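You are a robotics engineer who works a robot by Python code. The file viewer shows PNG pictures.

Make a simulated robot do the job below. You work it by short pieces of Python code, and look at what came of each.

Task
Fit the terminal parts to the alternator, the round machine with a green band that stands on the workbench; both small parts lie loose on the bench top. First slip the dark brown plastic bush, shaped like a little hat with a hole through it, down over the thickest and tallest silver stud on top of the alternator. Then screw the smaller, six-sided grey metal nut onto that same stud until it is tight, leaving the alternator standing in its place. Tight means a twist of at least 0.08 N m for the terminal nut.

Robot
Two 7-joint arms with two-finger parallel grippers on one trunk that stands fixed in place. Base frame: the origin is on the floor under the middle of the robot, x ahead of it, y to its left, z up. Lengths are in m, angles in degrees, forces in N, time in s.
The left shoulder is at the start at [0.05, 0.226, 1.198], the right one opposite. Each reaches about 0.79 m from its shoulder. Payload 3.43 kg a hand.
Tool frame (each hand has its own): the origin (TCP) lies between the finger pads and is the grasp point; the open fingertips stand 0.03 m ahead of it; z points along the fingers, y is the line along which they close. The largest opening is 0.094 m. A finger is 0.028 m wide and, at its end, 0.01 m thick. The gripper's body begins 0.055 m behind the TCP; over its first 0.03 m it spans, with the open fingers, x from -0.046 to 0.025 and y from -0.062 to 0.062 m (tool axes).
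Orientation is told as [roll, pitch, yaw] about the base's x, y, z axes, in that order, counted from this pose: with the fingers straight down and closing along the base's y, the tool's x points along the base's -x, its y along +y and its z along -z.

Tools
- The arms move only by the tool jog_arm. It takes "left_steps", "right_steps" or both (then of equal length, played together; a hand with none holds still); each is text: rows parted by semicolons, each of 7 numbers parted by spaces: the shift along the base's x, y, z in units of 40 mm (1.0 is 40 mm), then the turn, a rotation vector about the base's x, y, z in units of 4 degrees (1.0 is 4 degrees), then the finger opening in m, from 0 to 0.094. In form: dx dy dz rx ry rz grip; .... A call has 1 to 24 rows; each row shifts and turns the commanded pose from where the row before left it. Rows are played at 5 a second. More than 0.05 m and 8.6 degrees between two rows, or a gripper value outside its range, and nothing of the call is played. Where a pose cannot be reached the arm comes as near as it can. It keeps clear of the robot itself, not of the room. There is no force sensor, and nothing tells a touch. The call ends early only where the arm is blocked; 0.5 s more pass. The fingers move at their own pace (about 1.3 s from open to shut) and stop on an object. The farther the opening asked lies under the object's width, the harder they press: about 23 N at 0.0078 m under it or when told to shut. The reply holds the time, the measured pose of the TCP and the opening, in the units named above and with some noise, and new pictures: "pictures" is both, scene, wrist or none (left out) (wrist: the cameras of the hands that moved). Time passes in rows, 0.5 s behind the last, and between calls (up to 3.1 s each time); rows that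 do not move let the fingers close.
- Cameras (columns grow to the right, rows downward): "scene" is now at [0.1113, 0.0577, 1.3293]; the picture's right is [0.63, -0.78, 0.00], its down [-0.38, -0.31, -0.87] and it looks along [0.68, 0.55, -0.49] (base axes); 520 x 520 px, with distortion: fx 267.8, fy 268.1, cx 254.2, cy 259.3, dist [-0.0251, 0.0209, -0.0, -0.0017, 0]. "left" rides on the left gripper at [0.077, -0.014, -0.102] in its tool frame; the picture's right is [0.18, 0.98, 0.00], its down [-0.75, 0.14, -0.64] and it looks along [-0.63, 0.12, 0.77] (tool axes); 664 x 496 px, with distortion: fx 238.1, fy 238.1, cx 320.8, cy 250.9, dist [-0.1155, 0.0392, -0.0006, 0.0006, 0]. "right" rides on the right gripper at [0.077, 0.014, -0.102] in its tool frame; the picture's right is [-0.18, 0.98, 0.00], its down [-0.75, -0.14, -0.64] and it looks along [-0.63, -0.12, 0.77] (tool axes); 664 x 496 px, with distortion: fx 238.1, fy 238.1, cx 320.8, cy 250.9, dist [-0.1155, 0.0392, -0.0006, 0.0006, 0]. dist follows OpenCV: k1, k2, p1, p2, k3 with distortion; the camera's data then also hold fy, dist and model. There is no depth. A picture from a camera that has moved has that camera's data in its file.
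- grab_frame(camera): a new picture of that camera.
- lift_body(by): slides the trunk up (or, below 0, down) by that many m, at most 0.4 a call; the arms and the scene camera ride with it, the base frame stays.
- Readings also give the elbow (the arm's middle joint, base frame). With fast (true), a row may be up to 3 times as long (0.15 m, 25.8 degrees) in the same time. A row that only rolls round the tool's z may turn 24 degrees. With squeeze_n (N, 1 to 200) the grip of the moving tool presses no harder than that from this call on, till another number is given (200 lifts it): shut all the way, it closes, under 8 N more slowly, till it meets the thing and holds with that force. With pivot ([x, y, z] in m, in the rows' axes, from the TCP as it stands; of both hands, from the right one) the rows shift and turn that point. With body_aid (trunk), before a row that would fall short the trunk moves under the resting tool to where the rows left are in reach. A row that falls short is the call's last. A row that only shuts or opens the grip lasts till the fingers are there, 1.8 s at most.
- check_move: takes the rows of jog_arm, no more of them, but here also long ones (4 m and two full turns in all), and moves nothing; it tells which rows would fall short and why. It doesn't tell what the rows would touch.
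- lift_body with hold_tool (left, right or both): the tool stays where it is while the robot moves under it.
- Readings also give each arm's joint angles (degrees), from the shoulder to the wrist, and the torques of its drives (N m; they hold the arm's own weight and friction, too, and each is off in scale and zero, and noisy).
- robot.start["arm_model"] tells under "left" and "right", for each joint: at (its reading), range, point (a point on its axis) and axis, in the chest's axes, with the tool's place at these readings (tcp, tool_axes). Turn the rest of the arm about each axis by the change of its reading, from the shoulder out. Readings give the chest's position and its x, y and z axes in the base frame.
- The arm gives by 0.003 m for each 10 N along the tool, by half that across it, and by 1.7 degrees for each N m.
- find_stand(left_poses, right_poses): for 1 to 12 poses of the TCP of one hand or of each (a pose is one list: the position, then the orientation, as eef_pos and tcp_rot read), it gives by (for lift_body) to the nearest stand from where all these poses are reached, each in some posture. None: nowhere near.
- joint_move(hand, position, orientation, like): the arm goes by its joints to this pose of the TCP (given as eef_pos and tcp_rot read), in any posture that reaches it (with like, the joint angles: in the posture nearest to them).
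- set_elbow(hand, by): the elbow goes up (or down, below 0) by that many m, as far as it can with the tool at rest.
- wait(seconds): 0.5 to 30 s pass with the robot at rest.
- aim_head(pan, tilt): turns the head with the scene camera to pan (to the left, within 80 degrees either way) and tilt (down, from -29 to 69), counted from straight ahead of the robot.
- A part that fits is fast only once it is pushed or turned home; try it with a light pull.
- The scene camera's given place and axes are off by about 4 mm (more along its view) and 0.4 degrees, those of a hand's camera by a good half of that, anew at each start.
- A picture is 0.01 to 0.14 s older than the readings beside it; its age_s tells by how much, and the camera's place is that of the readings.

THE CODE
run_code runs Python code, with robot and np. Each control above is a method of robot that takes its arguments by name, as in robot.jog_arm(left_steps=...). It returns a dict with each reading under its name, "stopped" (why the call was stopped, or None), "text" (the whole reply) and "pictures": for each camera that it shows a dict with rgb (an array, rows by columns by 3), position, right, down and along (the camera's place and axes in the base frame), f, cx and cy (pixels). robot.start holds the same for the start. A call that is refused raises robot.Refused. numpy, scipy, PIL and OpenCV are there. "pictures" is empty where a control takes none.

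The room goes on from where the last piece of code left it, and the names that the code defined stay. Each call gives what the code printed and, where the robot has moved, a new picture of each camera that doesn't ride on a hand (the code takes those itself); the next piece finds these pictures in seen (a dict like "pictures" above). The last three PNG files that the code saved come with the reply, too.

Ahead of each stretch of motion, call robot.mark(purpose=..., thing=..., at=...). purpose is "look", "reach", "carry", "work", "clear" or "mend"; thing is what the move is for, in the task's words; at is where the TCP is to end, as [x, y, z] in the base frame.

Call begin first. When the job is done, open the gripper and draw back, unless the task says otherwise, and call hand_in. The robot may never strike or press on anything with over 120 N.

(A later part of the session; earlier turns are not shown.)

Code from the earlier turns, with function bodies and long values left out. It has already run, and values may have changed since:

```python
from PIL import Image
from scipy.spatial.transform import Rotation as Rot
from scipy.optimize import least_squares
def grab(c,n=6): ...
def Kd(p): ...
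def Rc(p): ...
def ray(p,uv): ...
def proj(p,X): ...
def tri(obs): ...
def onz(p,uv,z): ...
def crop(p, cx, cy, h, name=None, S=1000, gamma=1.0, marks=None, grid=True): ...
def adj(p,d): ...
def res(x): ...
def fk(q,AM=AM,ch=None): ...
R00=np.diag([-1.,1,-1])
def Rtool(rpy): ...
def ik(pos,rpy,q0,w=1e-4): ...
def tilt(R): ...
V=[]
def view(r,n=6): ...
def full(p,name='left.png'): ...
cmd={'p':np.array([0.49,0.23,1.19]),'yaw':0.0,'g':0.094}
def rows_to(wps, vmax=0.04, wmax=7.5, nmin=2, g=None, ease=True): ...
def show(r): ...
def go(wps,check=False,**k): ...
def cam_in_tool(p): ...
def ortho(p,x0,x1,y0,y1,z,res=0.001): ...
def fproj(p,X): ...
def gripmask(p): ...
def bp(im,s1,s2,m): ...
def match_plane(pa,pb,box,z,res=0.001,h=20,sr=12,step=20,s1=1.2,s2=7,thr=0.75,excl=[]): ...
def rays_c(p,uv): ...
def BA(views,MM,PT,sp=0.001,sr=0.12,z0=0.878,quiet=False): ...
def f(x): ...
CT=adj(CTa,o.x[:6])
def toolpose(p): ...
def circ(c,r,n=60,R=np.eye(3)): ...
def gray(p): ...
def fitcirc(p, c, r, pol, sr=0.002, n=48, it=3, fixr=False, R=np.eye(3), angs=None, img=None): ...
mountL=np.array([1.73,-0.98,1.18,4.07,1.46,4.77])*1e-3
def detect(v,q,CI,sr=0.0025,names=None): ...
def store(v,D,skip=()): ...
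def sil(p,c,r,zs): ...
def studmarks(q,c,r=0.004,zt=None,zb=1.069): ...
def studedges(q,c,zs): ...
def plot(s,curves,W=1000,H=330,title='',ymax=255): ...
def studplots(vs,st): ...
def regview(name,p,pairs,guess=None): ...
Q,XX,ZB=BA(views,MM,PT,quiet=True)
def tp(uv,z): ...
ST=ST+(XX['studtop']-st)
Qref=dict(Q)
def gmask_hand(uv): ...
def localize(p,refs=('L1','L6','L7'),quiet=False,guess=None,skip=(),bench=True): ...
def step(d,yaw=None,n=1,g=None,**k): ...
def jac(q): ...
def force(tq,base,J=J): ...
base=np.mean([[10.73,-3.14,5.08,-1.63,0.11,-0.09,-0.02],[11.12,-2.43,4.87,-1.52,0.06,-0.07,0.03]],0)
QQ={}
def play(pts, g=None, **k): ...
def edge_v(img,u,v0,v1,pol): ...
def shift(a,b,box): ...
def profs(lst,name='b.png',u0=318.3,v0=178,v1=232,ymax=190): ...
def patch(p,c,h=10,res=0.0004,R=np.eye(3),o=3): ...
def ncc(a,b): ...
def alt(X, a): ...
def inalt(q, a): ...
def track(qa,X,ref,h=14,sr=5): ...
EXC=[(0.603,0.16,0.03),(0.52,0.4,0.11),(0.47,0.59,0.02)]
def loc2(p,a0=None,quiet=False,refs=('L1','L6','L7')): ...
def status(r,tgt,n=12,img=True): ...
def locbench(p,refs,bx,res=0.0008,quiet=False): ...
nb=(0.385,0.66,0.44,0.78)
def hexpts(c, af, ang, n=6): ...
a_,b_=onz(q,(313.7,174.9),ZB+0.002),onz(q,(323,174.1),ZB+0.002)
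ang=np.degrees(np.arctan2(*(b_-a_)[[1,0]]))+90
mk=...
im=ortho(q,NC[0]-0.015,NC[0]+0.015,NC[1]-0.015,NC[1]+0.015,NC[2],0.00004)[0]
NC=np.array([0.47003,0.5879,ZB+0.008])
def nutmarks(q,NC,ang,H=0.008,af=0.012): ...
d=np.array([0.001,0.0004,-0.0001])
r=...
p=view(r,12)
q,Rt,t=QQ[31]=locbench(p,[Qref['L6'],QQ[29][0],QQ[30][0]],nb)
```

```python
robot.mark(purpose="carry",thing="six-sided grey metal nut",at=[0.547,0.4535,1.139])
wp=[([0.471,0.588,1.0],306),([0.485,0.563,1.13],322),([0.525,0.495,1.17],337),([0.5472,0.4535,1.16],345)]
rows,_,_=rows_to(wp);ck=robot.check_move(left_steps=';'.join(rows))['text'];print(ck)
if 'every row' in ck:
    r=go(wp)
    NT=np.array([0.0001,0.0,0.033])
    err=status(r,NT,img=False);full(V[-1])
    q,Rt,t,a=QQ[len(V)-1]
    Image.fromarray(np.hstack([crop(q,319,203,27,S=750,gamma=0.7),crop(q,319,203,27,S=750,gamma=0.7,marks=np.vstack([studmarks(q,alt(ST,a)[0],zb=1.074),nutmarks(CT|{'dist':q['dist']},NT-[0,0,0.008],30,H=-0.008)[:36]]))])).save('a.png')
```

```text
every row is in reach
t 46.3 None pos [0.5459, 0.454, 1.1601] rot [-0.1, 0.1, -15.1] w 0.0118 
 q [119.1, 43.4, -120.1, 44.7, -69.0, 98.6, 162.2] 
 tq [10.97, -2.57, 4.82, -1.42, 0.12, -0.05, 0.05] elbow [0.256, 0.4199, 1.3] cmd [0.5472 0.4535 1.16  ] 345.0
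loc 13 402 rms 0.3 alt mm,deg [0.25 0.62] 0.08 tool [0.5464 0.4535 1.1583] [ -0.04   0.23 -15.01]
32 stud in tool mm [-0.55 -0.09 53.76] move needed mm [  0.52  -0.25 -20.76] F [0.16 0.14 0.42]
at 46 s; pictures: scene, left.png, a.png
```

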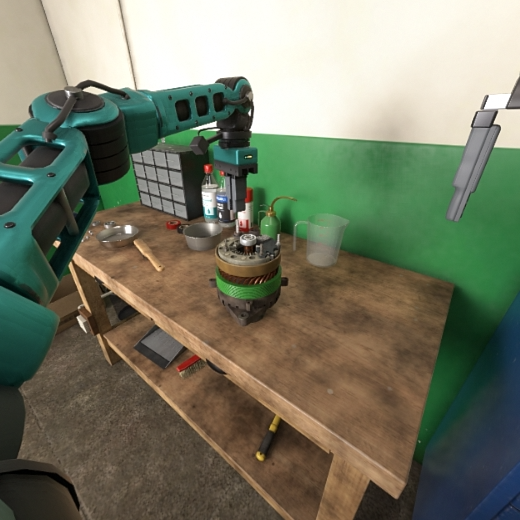

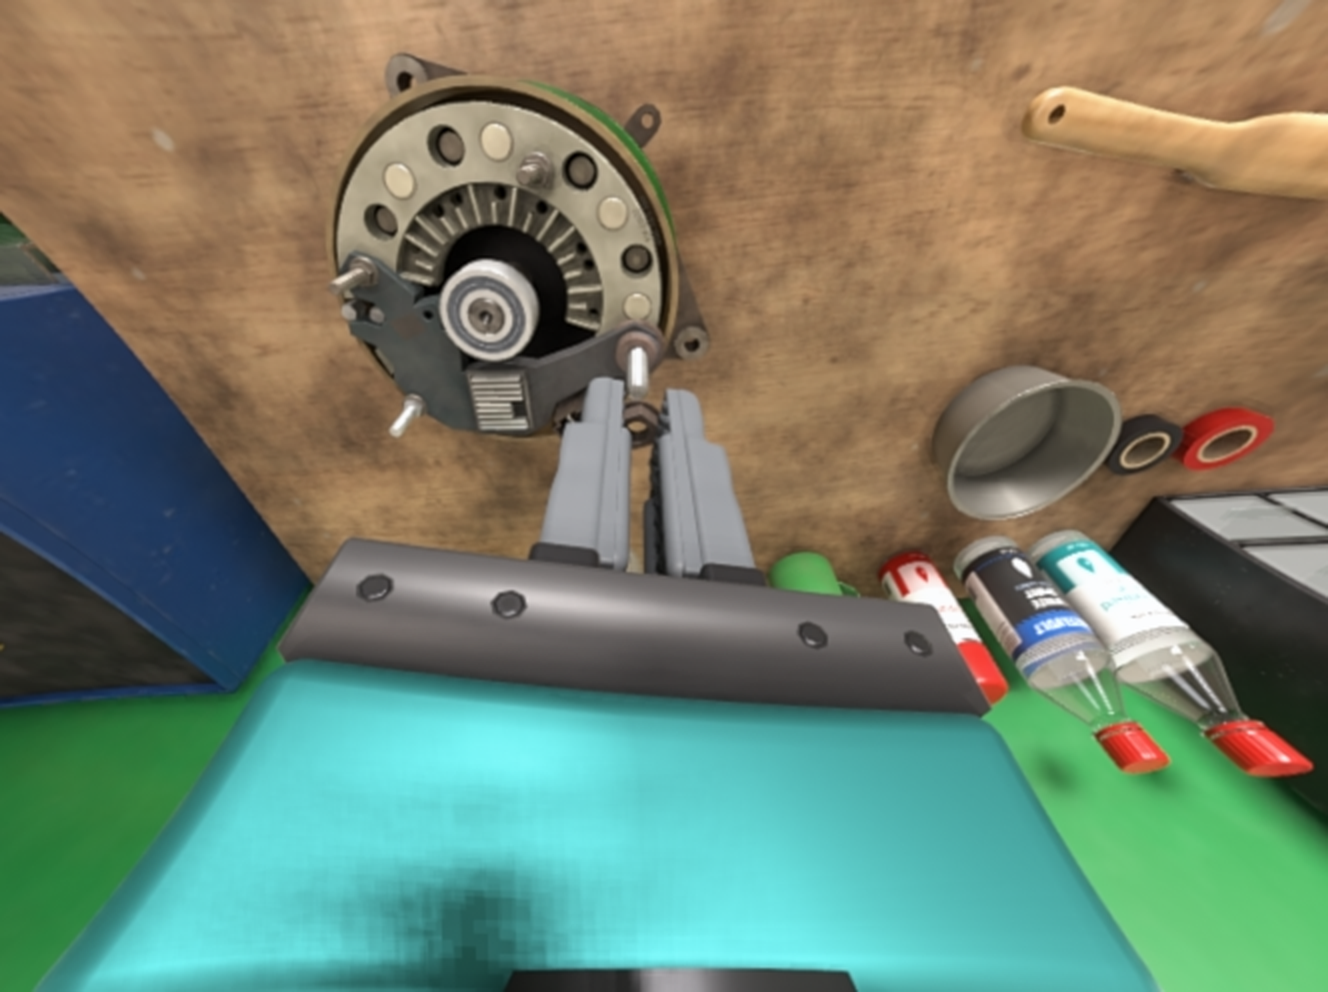

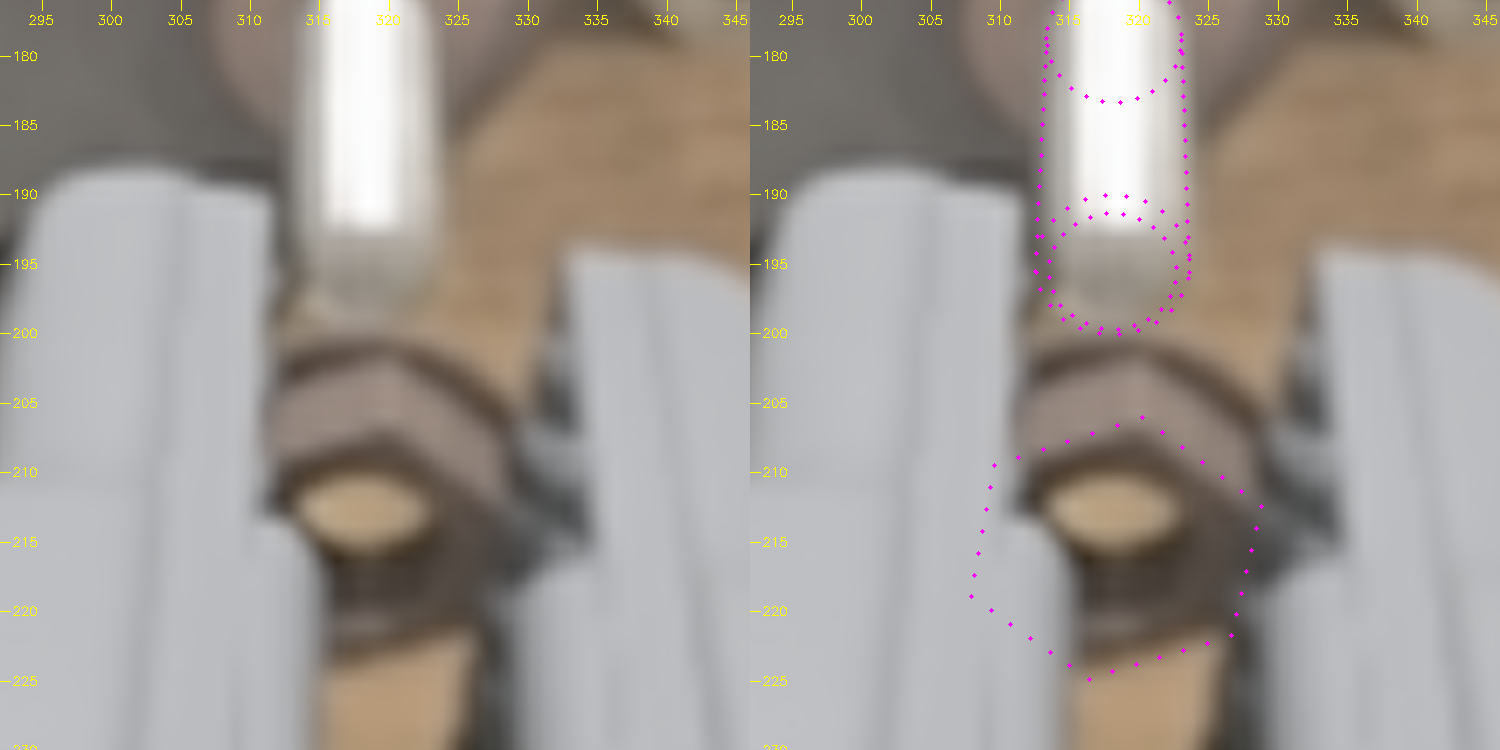

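```python
profs([('V20',V[20]),('V21',V[21]),('V23',V[23]),('V25',V[25])],v0=186,v1=240,ymax=150)
for i in (20,21,23,25):
    q,Rt,t,a=QQ[i];s=alt(ST,a)[0]
    zt=(t+Rt@np.array([0,0,0.025]))[2]
    print(i,'stud near edge at bush top',fproj(q,circ([s[0],s[1],zt],0.004,90))[:,1].min().round(2),'top flat near/far',fproj(q,circ(s,0.003,90))[:,1].min().round(2),fproj(q,circ(s,0.003,90))[:,1].max().round(2))
print('nut mid',tp((318.1,212.85),0.029),'top',tp((318.1,215.4),0.025))
print('bush mid',tp((318.3,211.6),0.0305),tp((318.3,212.55),0.030))
ims=[crop(V[i],319,218,22,S=500,gamma=0.6,marks=studmarks(QQ[i][0],alt(ST,QQ[i][3])[0],zb=(QQ[i][2]+QQ[i][1]@np.array([0,0,0.025]))[2])) for i in (21,23,25)]
Image.fromarray(np.hstack(ims)).save('a.png')
profs([('V30',V[30]),('V31',V[31]),('V32',V[32])],name='c.png',v0=186,v1=230,ymax=255)
```

```text
20 stud near edge at bush top 209.85 top flat near/far 207.15 215.5
21 stud near edge at bush top 208.82 top flat near/far 225.25 234.38
23 stud near edge at bush top 209.52 top flat near/far 234.06 243.4
25 stud near edge at bush top 209.48 top flat near/far 238.86 248.34
nut mid [-2.36245549e-04 -3.89728627e-05  2.90000000e-02] top [ 0.00030157 -0.00011949  0.025     ]
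bush mid [-1.79699682e-04  7.65304110e-05  3.05000000e-02] [-0.00058073  0.00014786  0.03      ]
at 46 s; pictures: b.png, a.png, c.png
```

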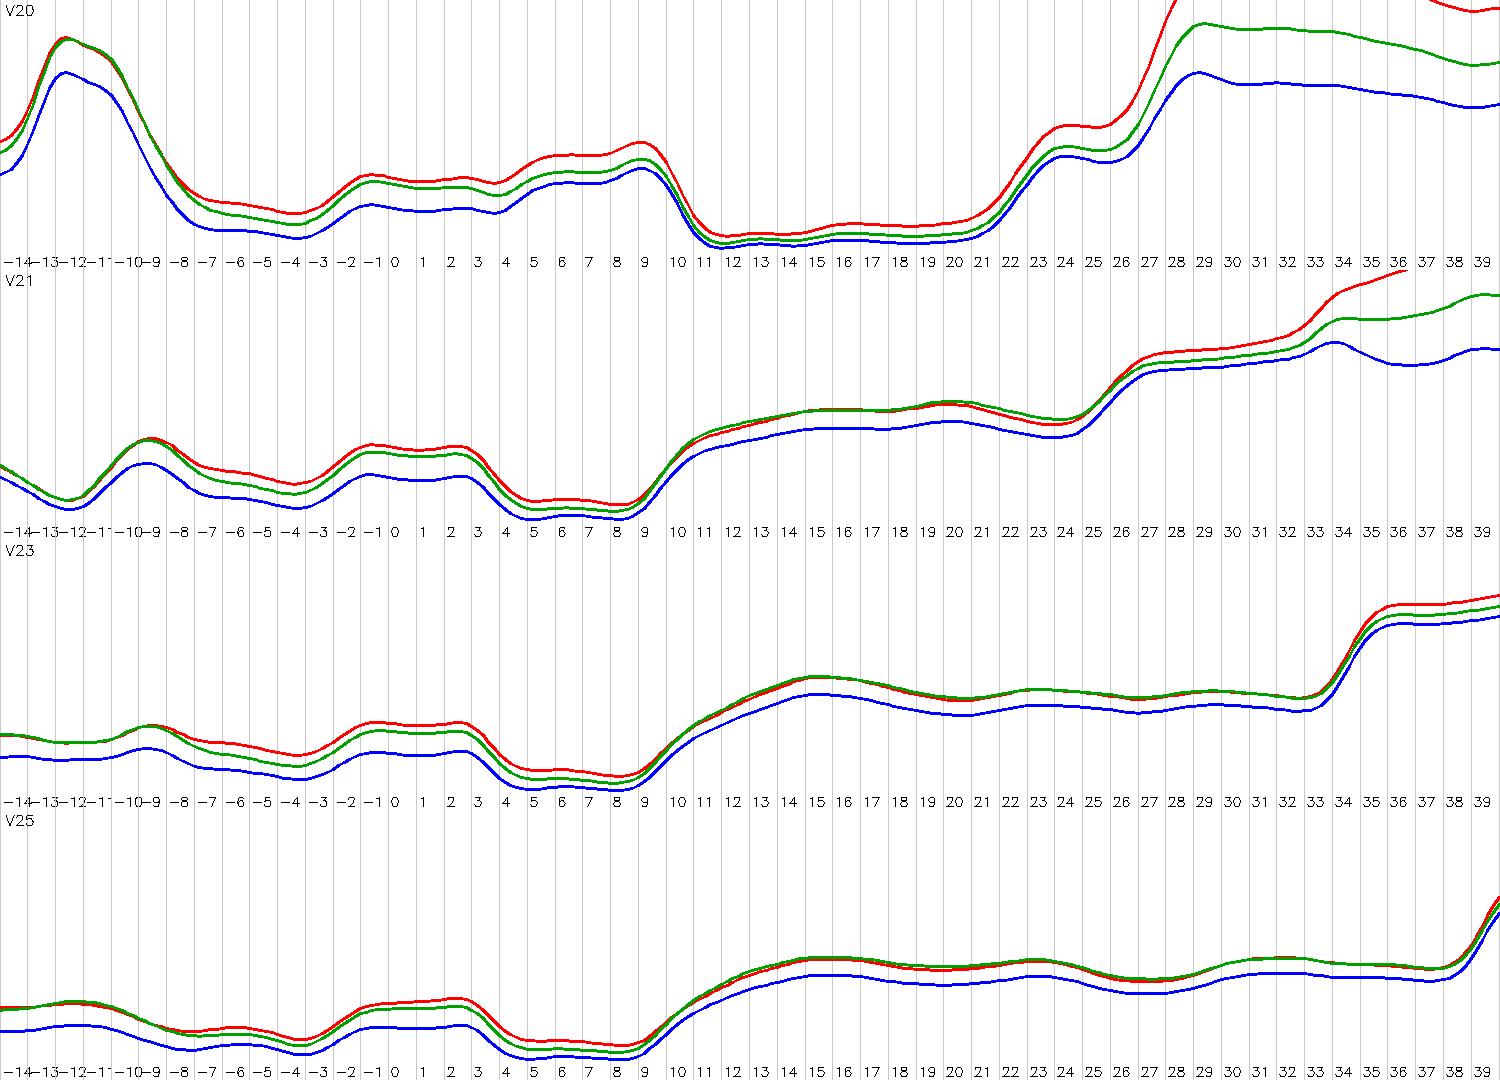

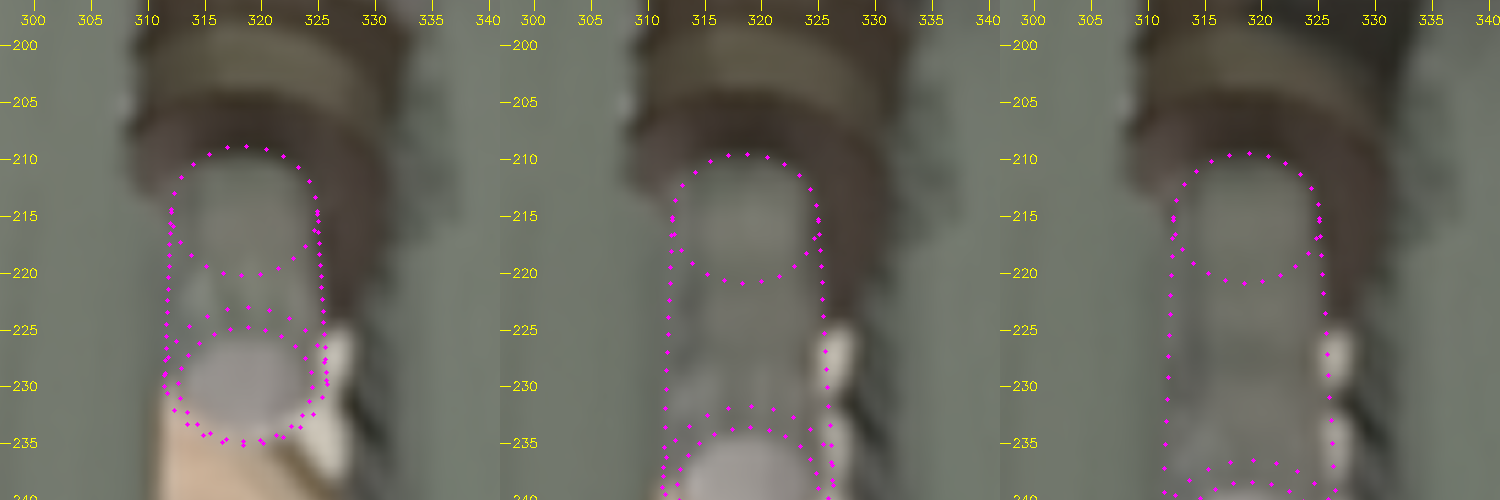

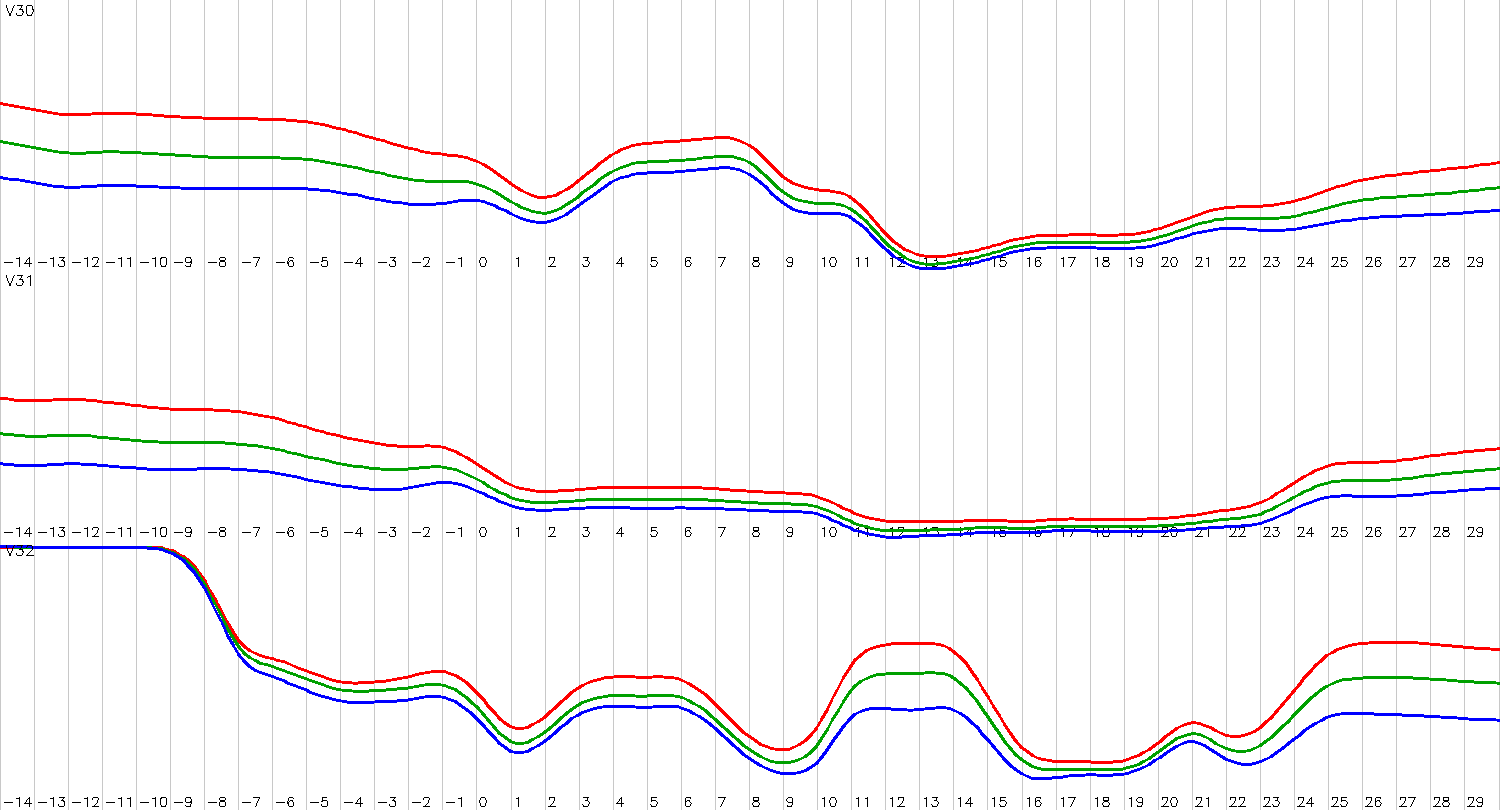

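```python
ALT=QQ[32][3].copy();NT=np.array([0.0,-0.00005,0.033])
r=go([(cmd['p']+[0.0004,-0.0002,-0.0198],348)],vmax=0.007)
def st2(r,n=10):
    err=status(r,NT,n=n,img=False);q,Rt,t,a=QQ[len(V)-1]
    Image.fromarray(np.hstack([crop(V[-2],319,208,27,S=700,gamma=0.7),crop(q,319,208,27,S=700,gamma=0.7)])).save('a.png')
    return err
err=st2(r)
```

```text
t 47.3 None pos [0.5486, 0.453, 1.141] rot [-0.3, 0.0, -12.2] w 0.0118 
 q [117.6, 44.8, -120.2, 47.3, -69.0, 95.9, 166.2] 
 tq [10.3, -2.67, 4.99, -1.48, 0.08, -0.05, 0.0] elbow [0.256, 0.4279, 1.2937] cmd [0.5476 0.4533 1.1402] 348.0
loc 15 385 rms 0.43 alt mm,deg [0.23 0.7 ] 0.11 tool [0.548  0.4528 1.138 ] [ -0.3   -0.08 -12.14]
33 stud in tool mm [ 1.49  0.47 33.41] move needed mm [-1.35  0.82 -0.41] F [0.11 0.04 0.69]
at 47 s; pictures: scene, a.png
```

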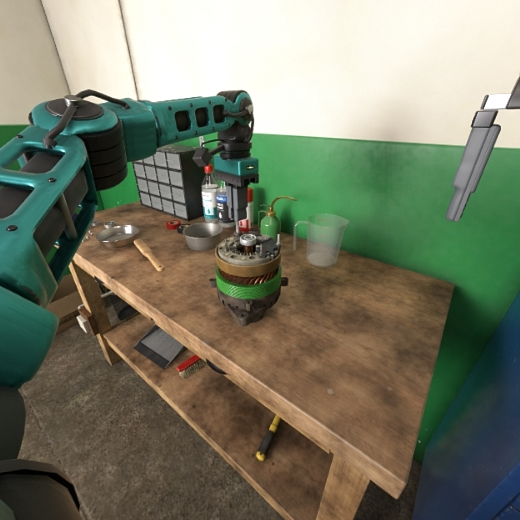

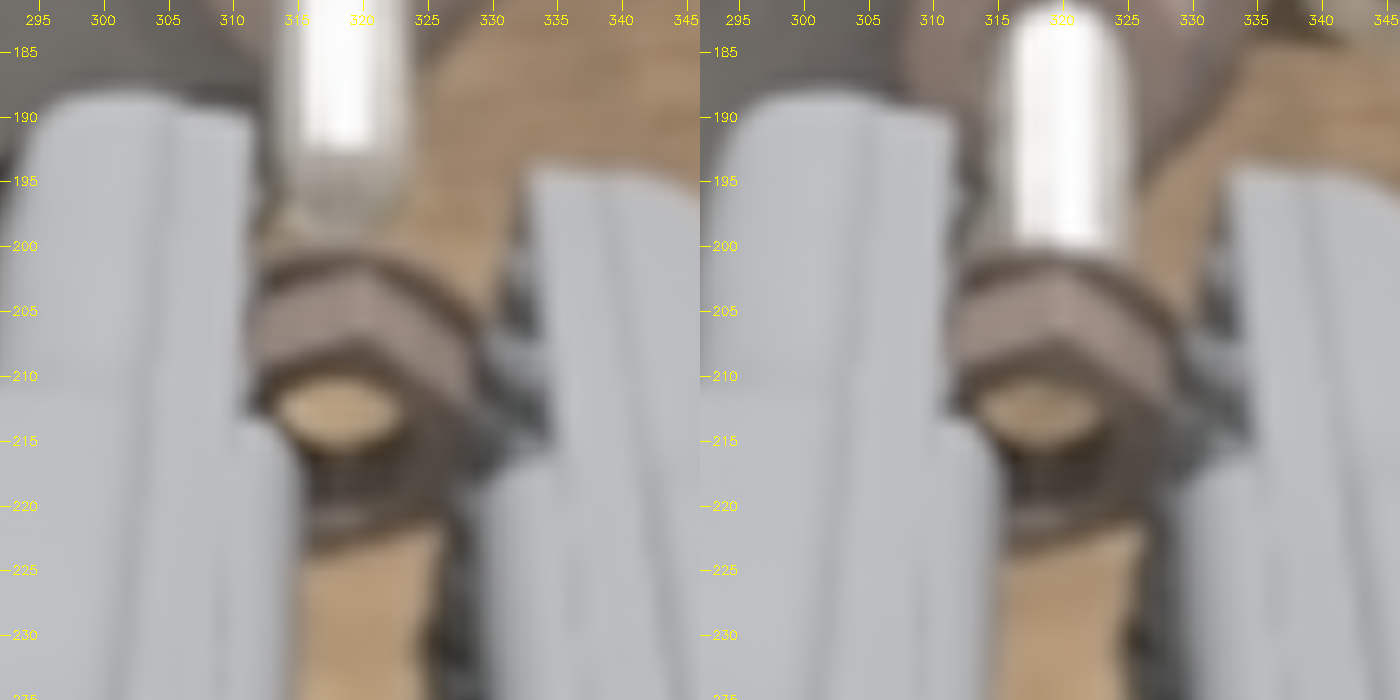

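```python
r=step([err[0]*0.7,err[1]*0.7,0.0],n=1)
err=st2(r)
```

```text
t 48.0 None pos [0.5467, 0.4549, 1.14] rot [-0.3, -0.1, -12.3] w 0.0118 
 q [117.6, 45.0, -120.2, 47.5, -69.1, 95.9, 166.1] 
 tq [11.0, -2.49, 4.89, -1.48, 0.04, 0.09, -0.01] elbow [0.256, 0.4279, 1.2937] cmd [0.5467 0.4539 1.1402] 348.0
loc 15 379 rms 0.37 alt mm,deg [0.24 0.7 ] 0.12 tool [0.5474 0.4534 1.1374] [ -0.31  -0.08 -12.21]
34 stud in tool mm [ 0.76  0.04 32.84] move needed mm [-0.72  0.25  0.16] F [ 0.77 -0.13 -0.11]
at 48 s; pictures: scene, a.png
```

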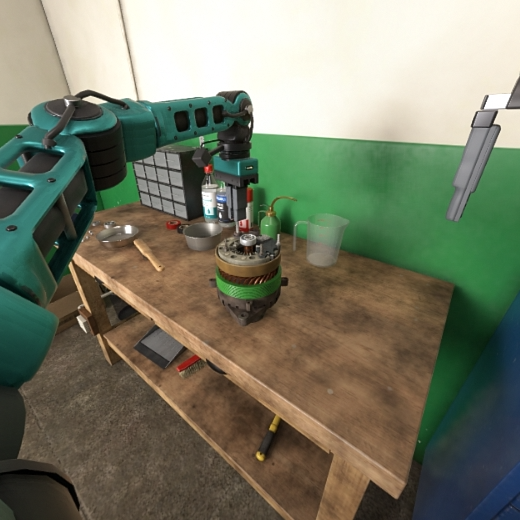

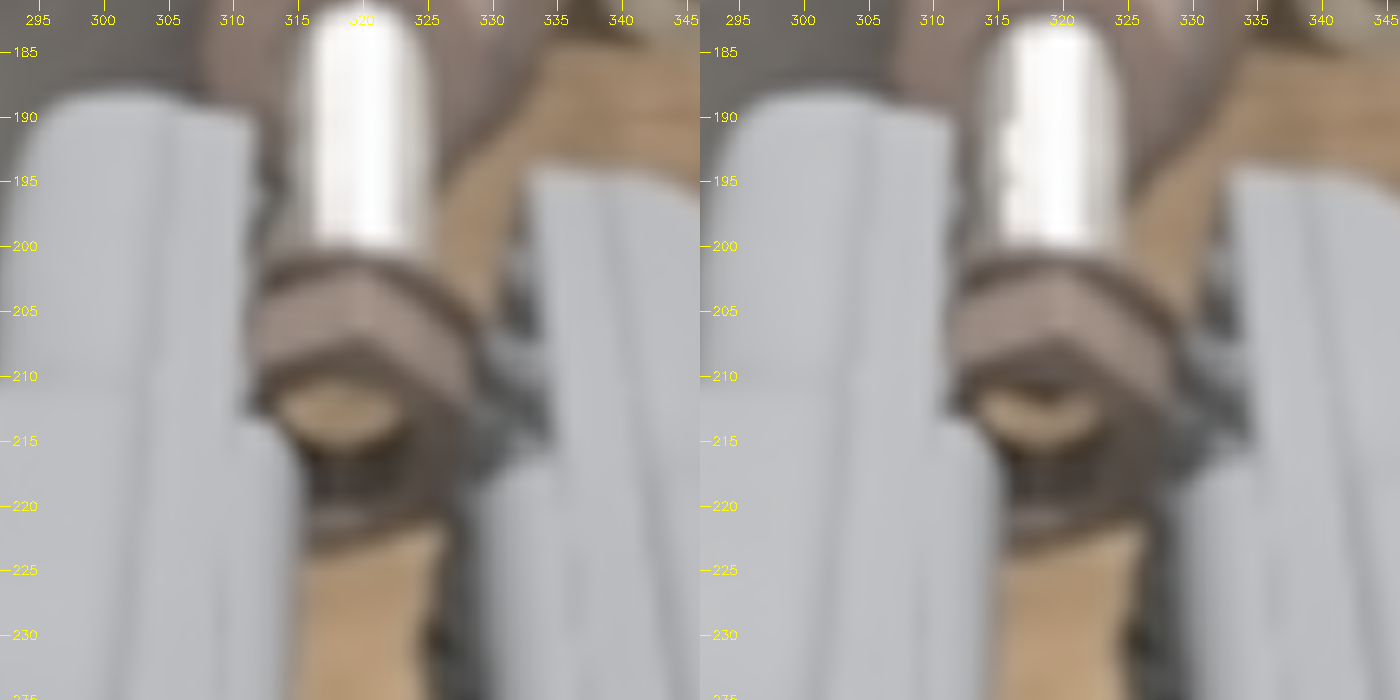

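```python
r=step([err[0]*0.85,err[1]*0.85,-0.0007],n=2)
err=st2(r)
```

```text
t 48.5 None pos [0.5463, 0.453, 1.1403] rot [-0.2, -0.1, -12.4] w 0.0118 
 q [117.8, 45.3, -120.2, 48.2, -69.2, 95.7, 166.5] 
 tq [9.89, -2.59, 4.85, -1.62, 0.07, 0.07, 0.01] elbow [0.2545, 0.4304, 1.2967] cmd [0.546  0.4541 1.1395] 348.0
loc 15 373 rms 0.43 alt mm,deg [0.26 0.66] 0.11 tool [0.5465 0.4525 1.137 ] [ -0.27  -0.12 -12.26]
35 stud in tool mm [ 0.11  1.03 32.42] move needed mm [0.12 1.08 0.58] F [ 0.62 -0.06  0.96]
at 49 s; pictures: scene, a.png
```

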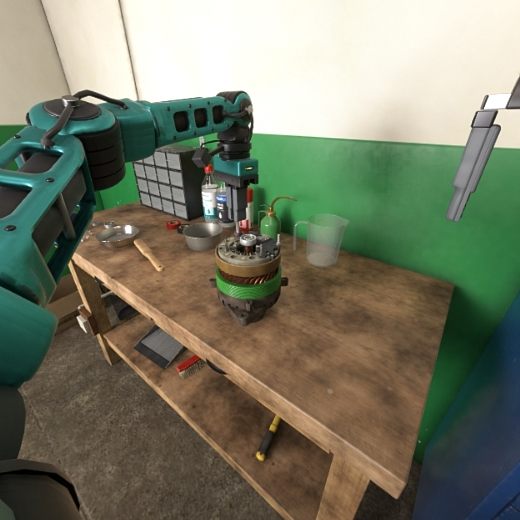

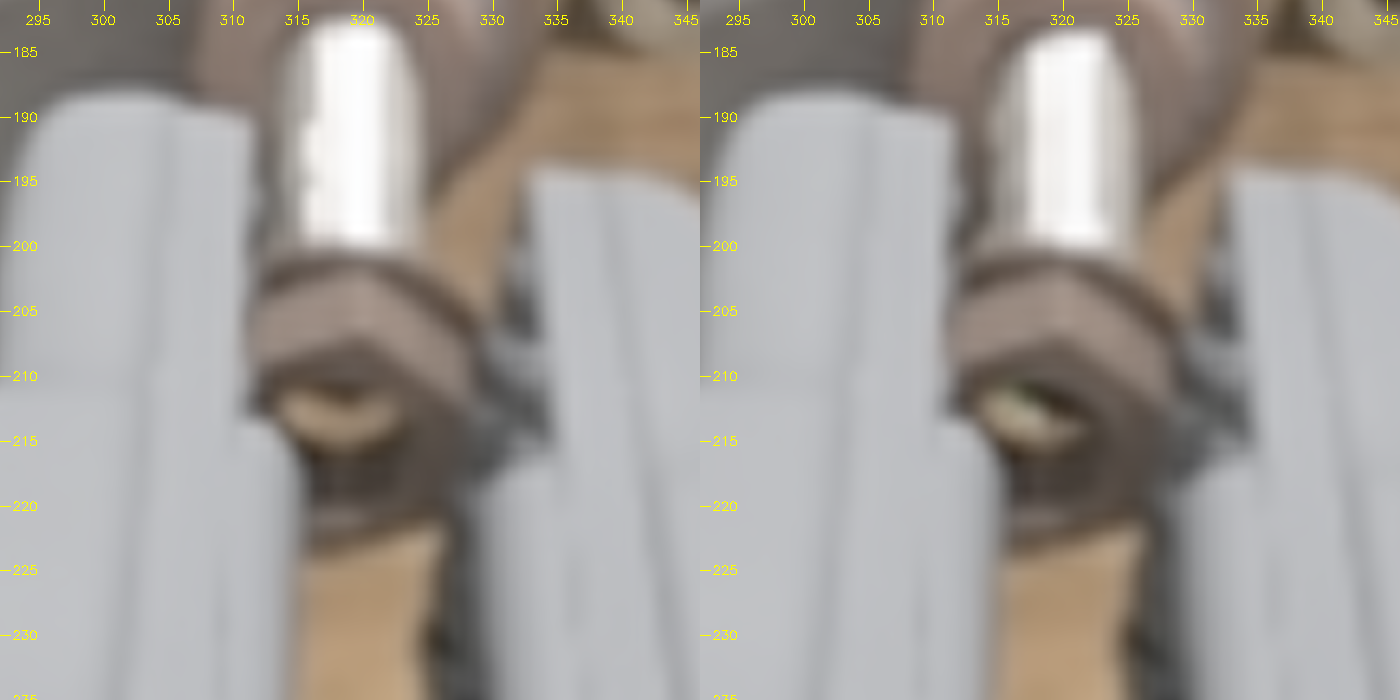

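```python
r=step([0.0001,0.0007,0.0],n=1)
err=st2(r)
```

```text
t 49.1 None pos [0.5467, 0.4541, 1.1371] rot [-0.3, -0.1, -12.3] w 0.0118 
 q [117.6, 45.3, -120.2, 47.9, -69.2, 95.7, 166.2] 
 tq [10.4, -2.51, 4.94, -1.41, 0.03, -0.02, 0.02] elbow [0.2545, 0.4304, 1.2967] cmd [0.5461 0.4548 1.1395] 348.0
loc 15 383 rms 0.43 alt mm,deg [0.33 0.63] 0.11 tool [0.5469 0.454  1.1358] [ -0.31  -0.04 -12.21]
36 stud in tool mm [ 1.00e-02 -5.70e-01  3.12e+01] move needed mm [-0.11 -0.5   1.8 ] F [ 0.26 -0.12  0.69]
at 49 s; pictures: scene, a.png
```

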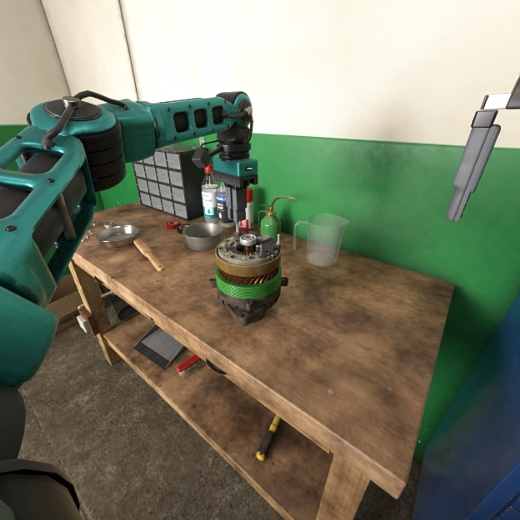

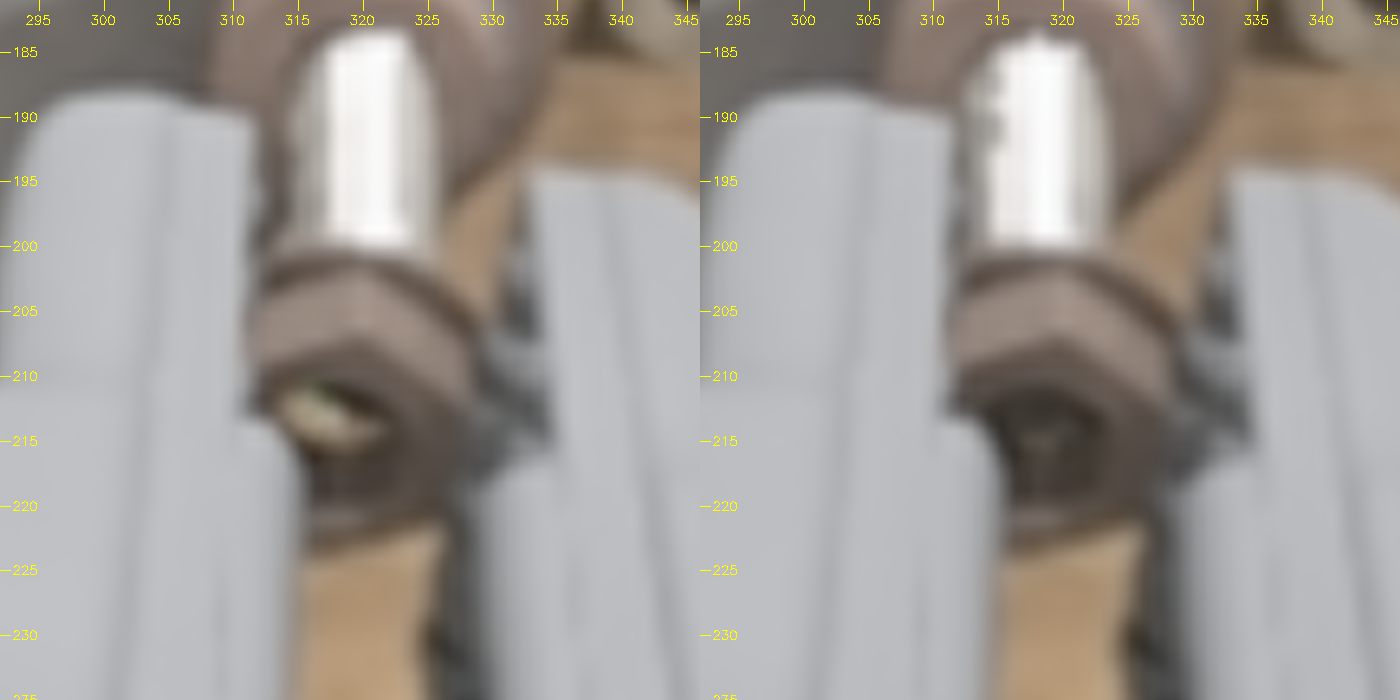

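```python
r=step([-0.00005,-0.0002,-0.0025],n=2)
err=st2(r)
```

```text
t 49.9 None pos [0.5448, 0.4543, 1.1365] rot [-0.2, -0.1, -12.3] w 0.0118 
 q [117.7, 45.8, -120.2, 48.7, -69.3, 95.4, 166.6] 
 tq [10.22, -3.14, 5.08, -1.72, 0.07, 0.17, -0.01] elbow [0.2533, 0.4315, 1.2926] cmd [0.5461 0.4546 1.137 ] 348.0
loc 14 376 rms 0.34 alt mm,deg [0.31 0.62] 0.19 tool [0.5456 0.4539 1.1342] [ -0.28  -0.11 -12.26]
37 stud in tool mm [-1.1  -0.15 29.63] move needed mm [ 1.05 -0.31  3.38] F [ 1.02  0.02 -0.17]
at 50 s; pictures: scene, a.png
```

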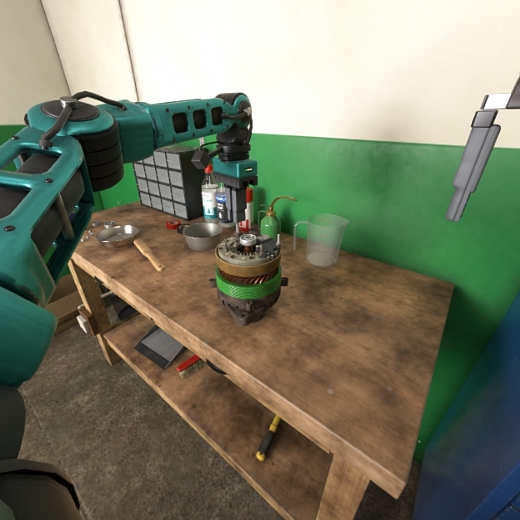

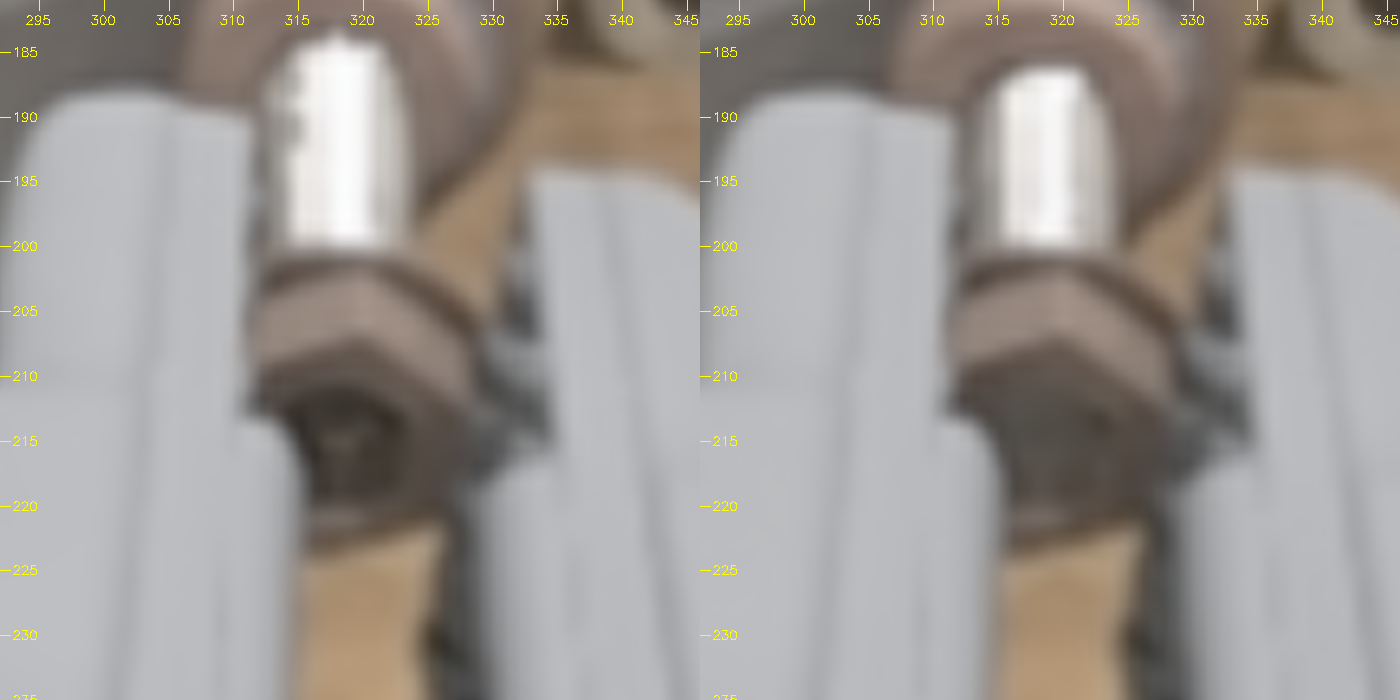

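```python
r=step([0.0005,-0.0001,-0.004],n=3)
err=st2(r)
```

```text
t 50.9 None pos [0.5464, 0.4551, 1.1322] rot [-0.3, -0.1, -12.3] w 0.0118 
 q [117.1, 45.8, -120.2, 48.7, -69.3, 95.0, 166.6] 
 tq [10.4, -3.08, 5.07, -1.74, 0.05, -0.02, 0.02] elbow [0.2528, 0.4314, 1.2921] cmd [0.5466 0.4545 1.133 ] 348.0
loc 14 365 rms 0.31 alt mm,deg [0.31 0.67] 0.2 tool [0.5466 0.4541 1.1297] [ -0.31  -0.05 -12.22]
38 stud in tool mm [-0.2  -0.56 25.11] move needed mm [ 0.09 -0.5   7.89] F [ 0.21 -0.12 -0.01]
at 51 s; pictures: scene, a.png
```

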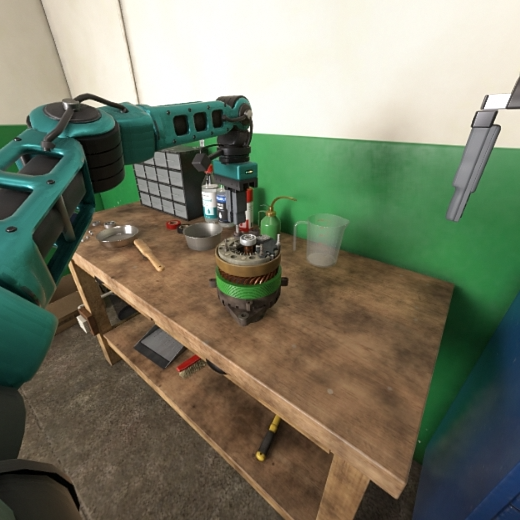

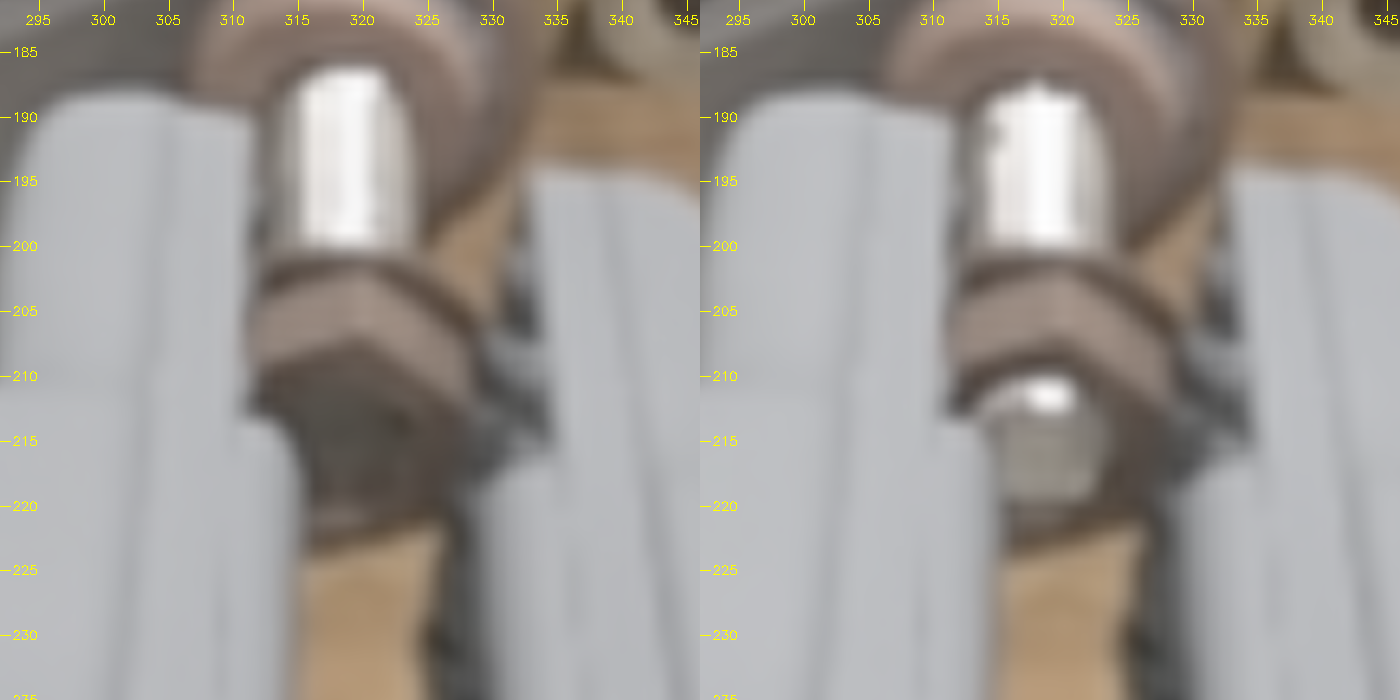

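```python
ALT=QQ[38][3].copy()
for k in range(5):
    r=step([0,-0.0002 if k==0 else 0,-0.0045],n=2)
    F=force(r['left_joint torques'],base,jac(r['left_joint angles']))[0];print('F',F)
    if F[2]>1.8 or np.abs(F[:2]).max()>2.5: break
err=st2(r)
```

```text
t 51.7 None pos [0.5444, 0.4553, 1.1307] rot [-0.1, -0.1, -12.0] w 0.0118 
 q [117.0, 46.0, -120.2, 49.2, -69.4, 94.6, 167.1] 
 tq [9.43, -2.87, 4.06, -1.26, 0.25, 0.1, 0.1] elbow [0.2546, 0.43, 1.2925] cmd [0.5466 0.4543 1.1285] 348.0
F [0.79 0.6  3.18]
loc 14 359 rms 0.31 alt mm,deg [0.3  0.67] 0.15 tool [0.5463 0.4538 1.1278] [ -0.2   -0.13 -11.92]
39 stud in tool mm [-0.42 -0.26 23.26] move needed mm [ 0.36 -0.25  9.74] F [0.79 0.6  3.18]
at 52 s; pictures: scene, a.png
```

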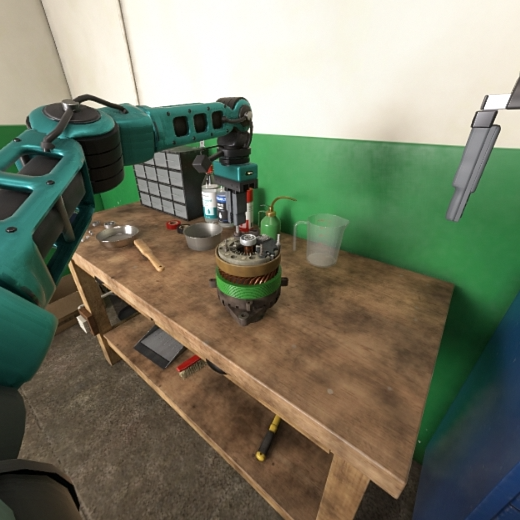

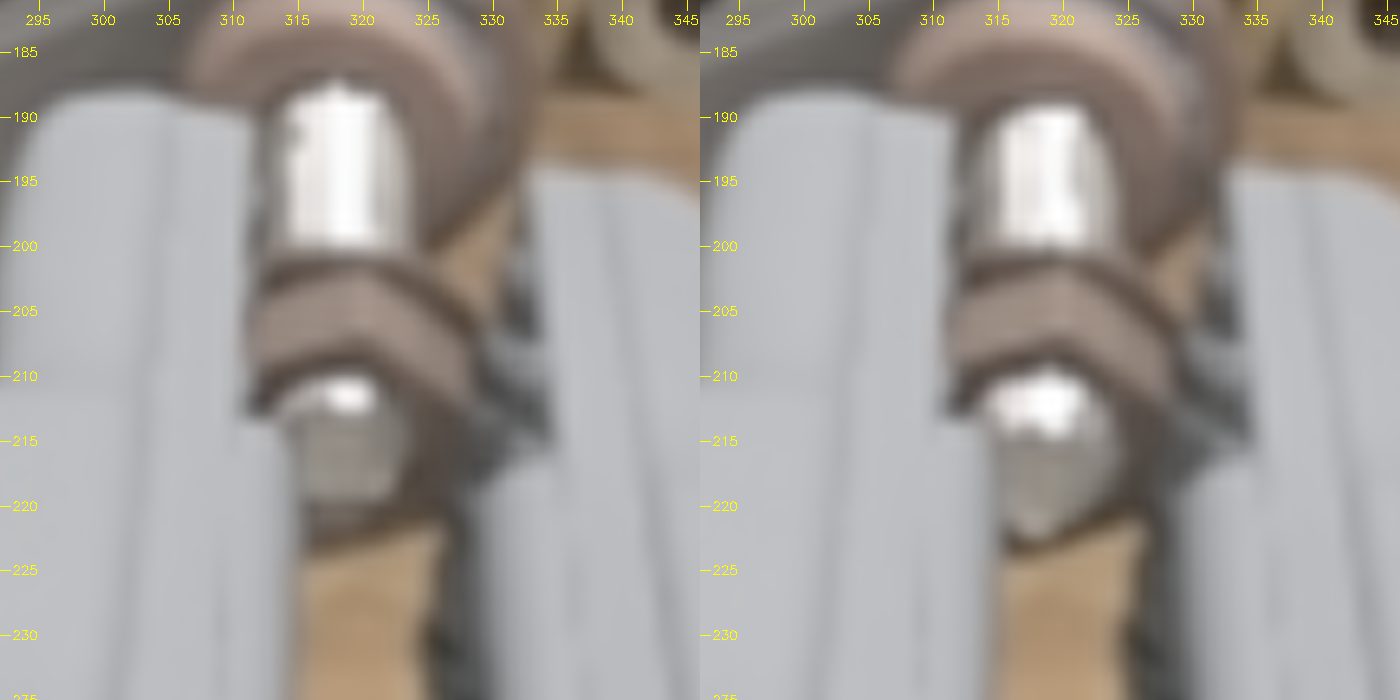

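```python
robot.mark(purpose="work",thing="six-sided grey metal nut",at=[0.5466,0.4543,1.11])
def roll(deg,per=20,g=None,pre=[],post=[],**k):
    n=int(np.ceil(abs(deg)/per));g=cmd['g'] if g is None else g
    rows=pre+["0 0 0 0 0 %.5f %.4f"%(deg/n/4,g)]*n+post
    r=robot.jog_arm(left_steps=';'.join(rows),**k)
    if r['stopped']: print(r['text'])
    cmd['yaw']+=deg;cmd['g']=g;show(r);return r
r=roll(-120,per=15)
err=st2(r)
```

```text
t 54.0 None pos [0.5463, 0.4558, 1.1285] rot [0.1, -0.1, -132.2] w 0.0118 
 q [113.6, 47.1, -112.4, 49.4, -74.9, 96.8, 47.9] 
 tq [10.73, -2.46, 5.12, -1.32, 0.04, 0.03, -0.05] elbow [0.2552, 0.4382, 1.2787] cmd [0.5466 0.4543 1.1285] 228.0
loc 0 248 rms 0.0 alt mm,deg [0.31 0.67] 0.2 tool [0.5468 0.4531 1.1262] [ 2.1000e-01 -1.1000e-01 -1.3205e+02]
40 stud in tool mm [ 0.13 -0.4  21.59] move needed mm [-0.19  0.37 11.41] F [ 0.48 -0.02 -0.02]
at 54 s; pictures: scene, a.png
```

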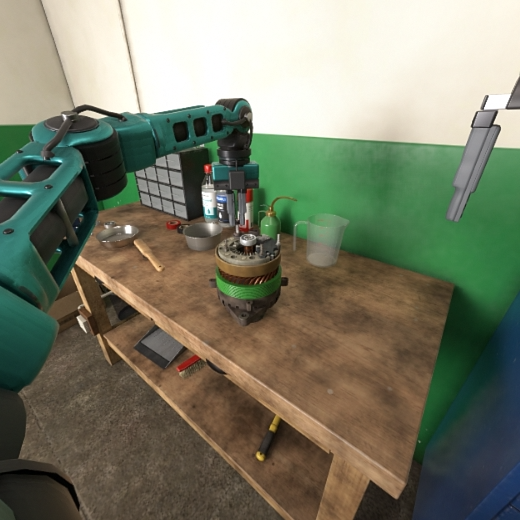

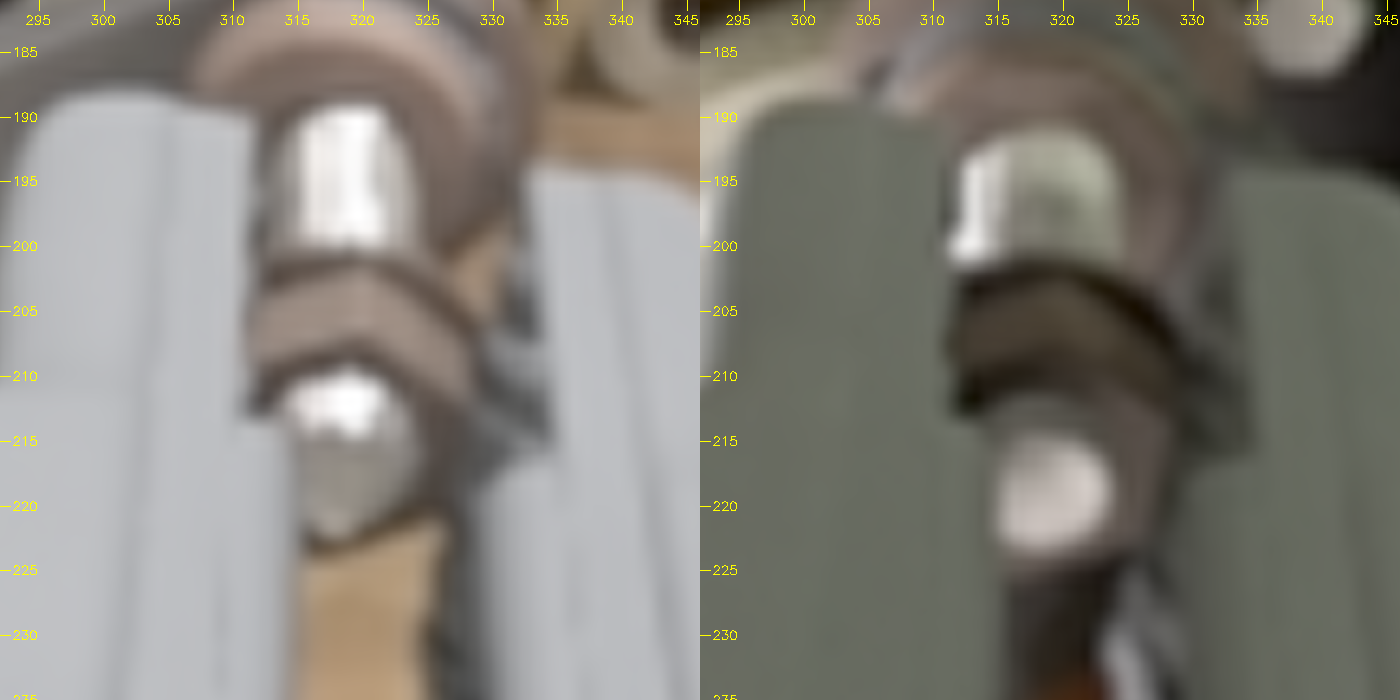

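```python
p2=grab('left',20)
profs([('V38',V[38]),('V39',V[39]),('V40',p2)],v0=184,v1=230,ymax=255,u0=318.6)
ims=[]
for i in (39,40):
    q,Rt,t,a=QQ[i];s=alt(ST,a)[0];e=fproj(q,circ(s,0.0028,90));print(i,e[:,1].min().round(2),e[:,1].max().round(2),fproj(q,s),fproj(q,circ([s[0],s[1],1.074],0.004,90))[:,1].min())
    ims.append(crop(q if i==39 else p2,319,207,24,S=750,gamma=0.6,marks=studmarks(q,s,zb=1.074)))
Image.fromarray(np.hstack(ims)).save('a.png');full(p2)
```

```text
39 213.93 221.65 [[317.66966643 217.83224398]] 190.1420944482889
40 214.55 222.34 [[317.58625769 218.49124973]] 190.40718738066067
at 54 s; pictures: b.png, a.png, left.png
```

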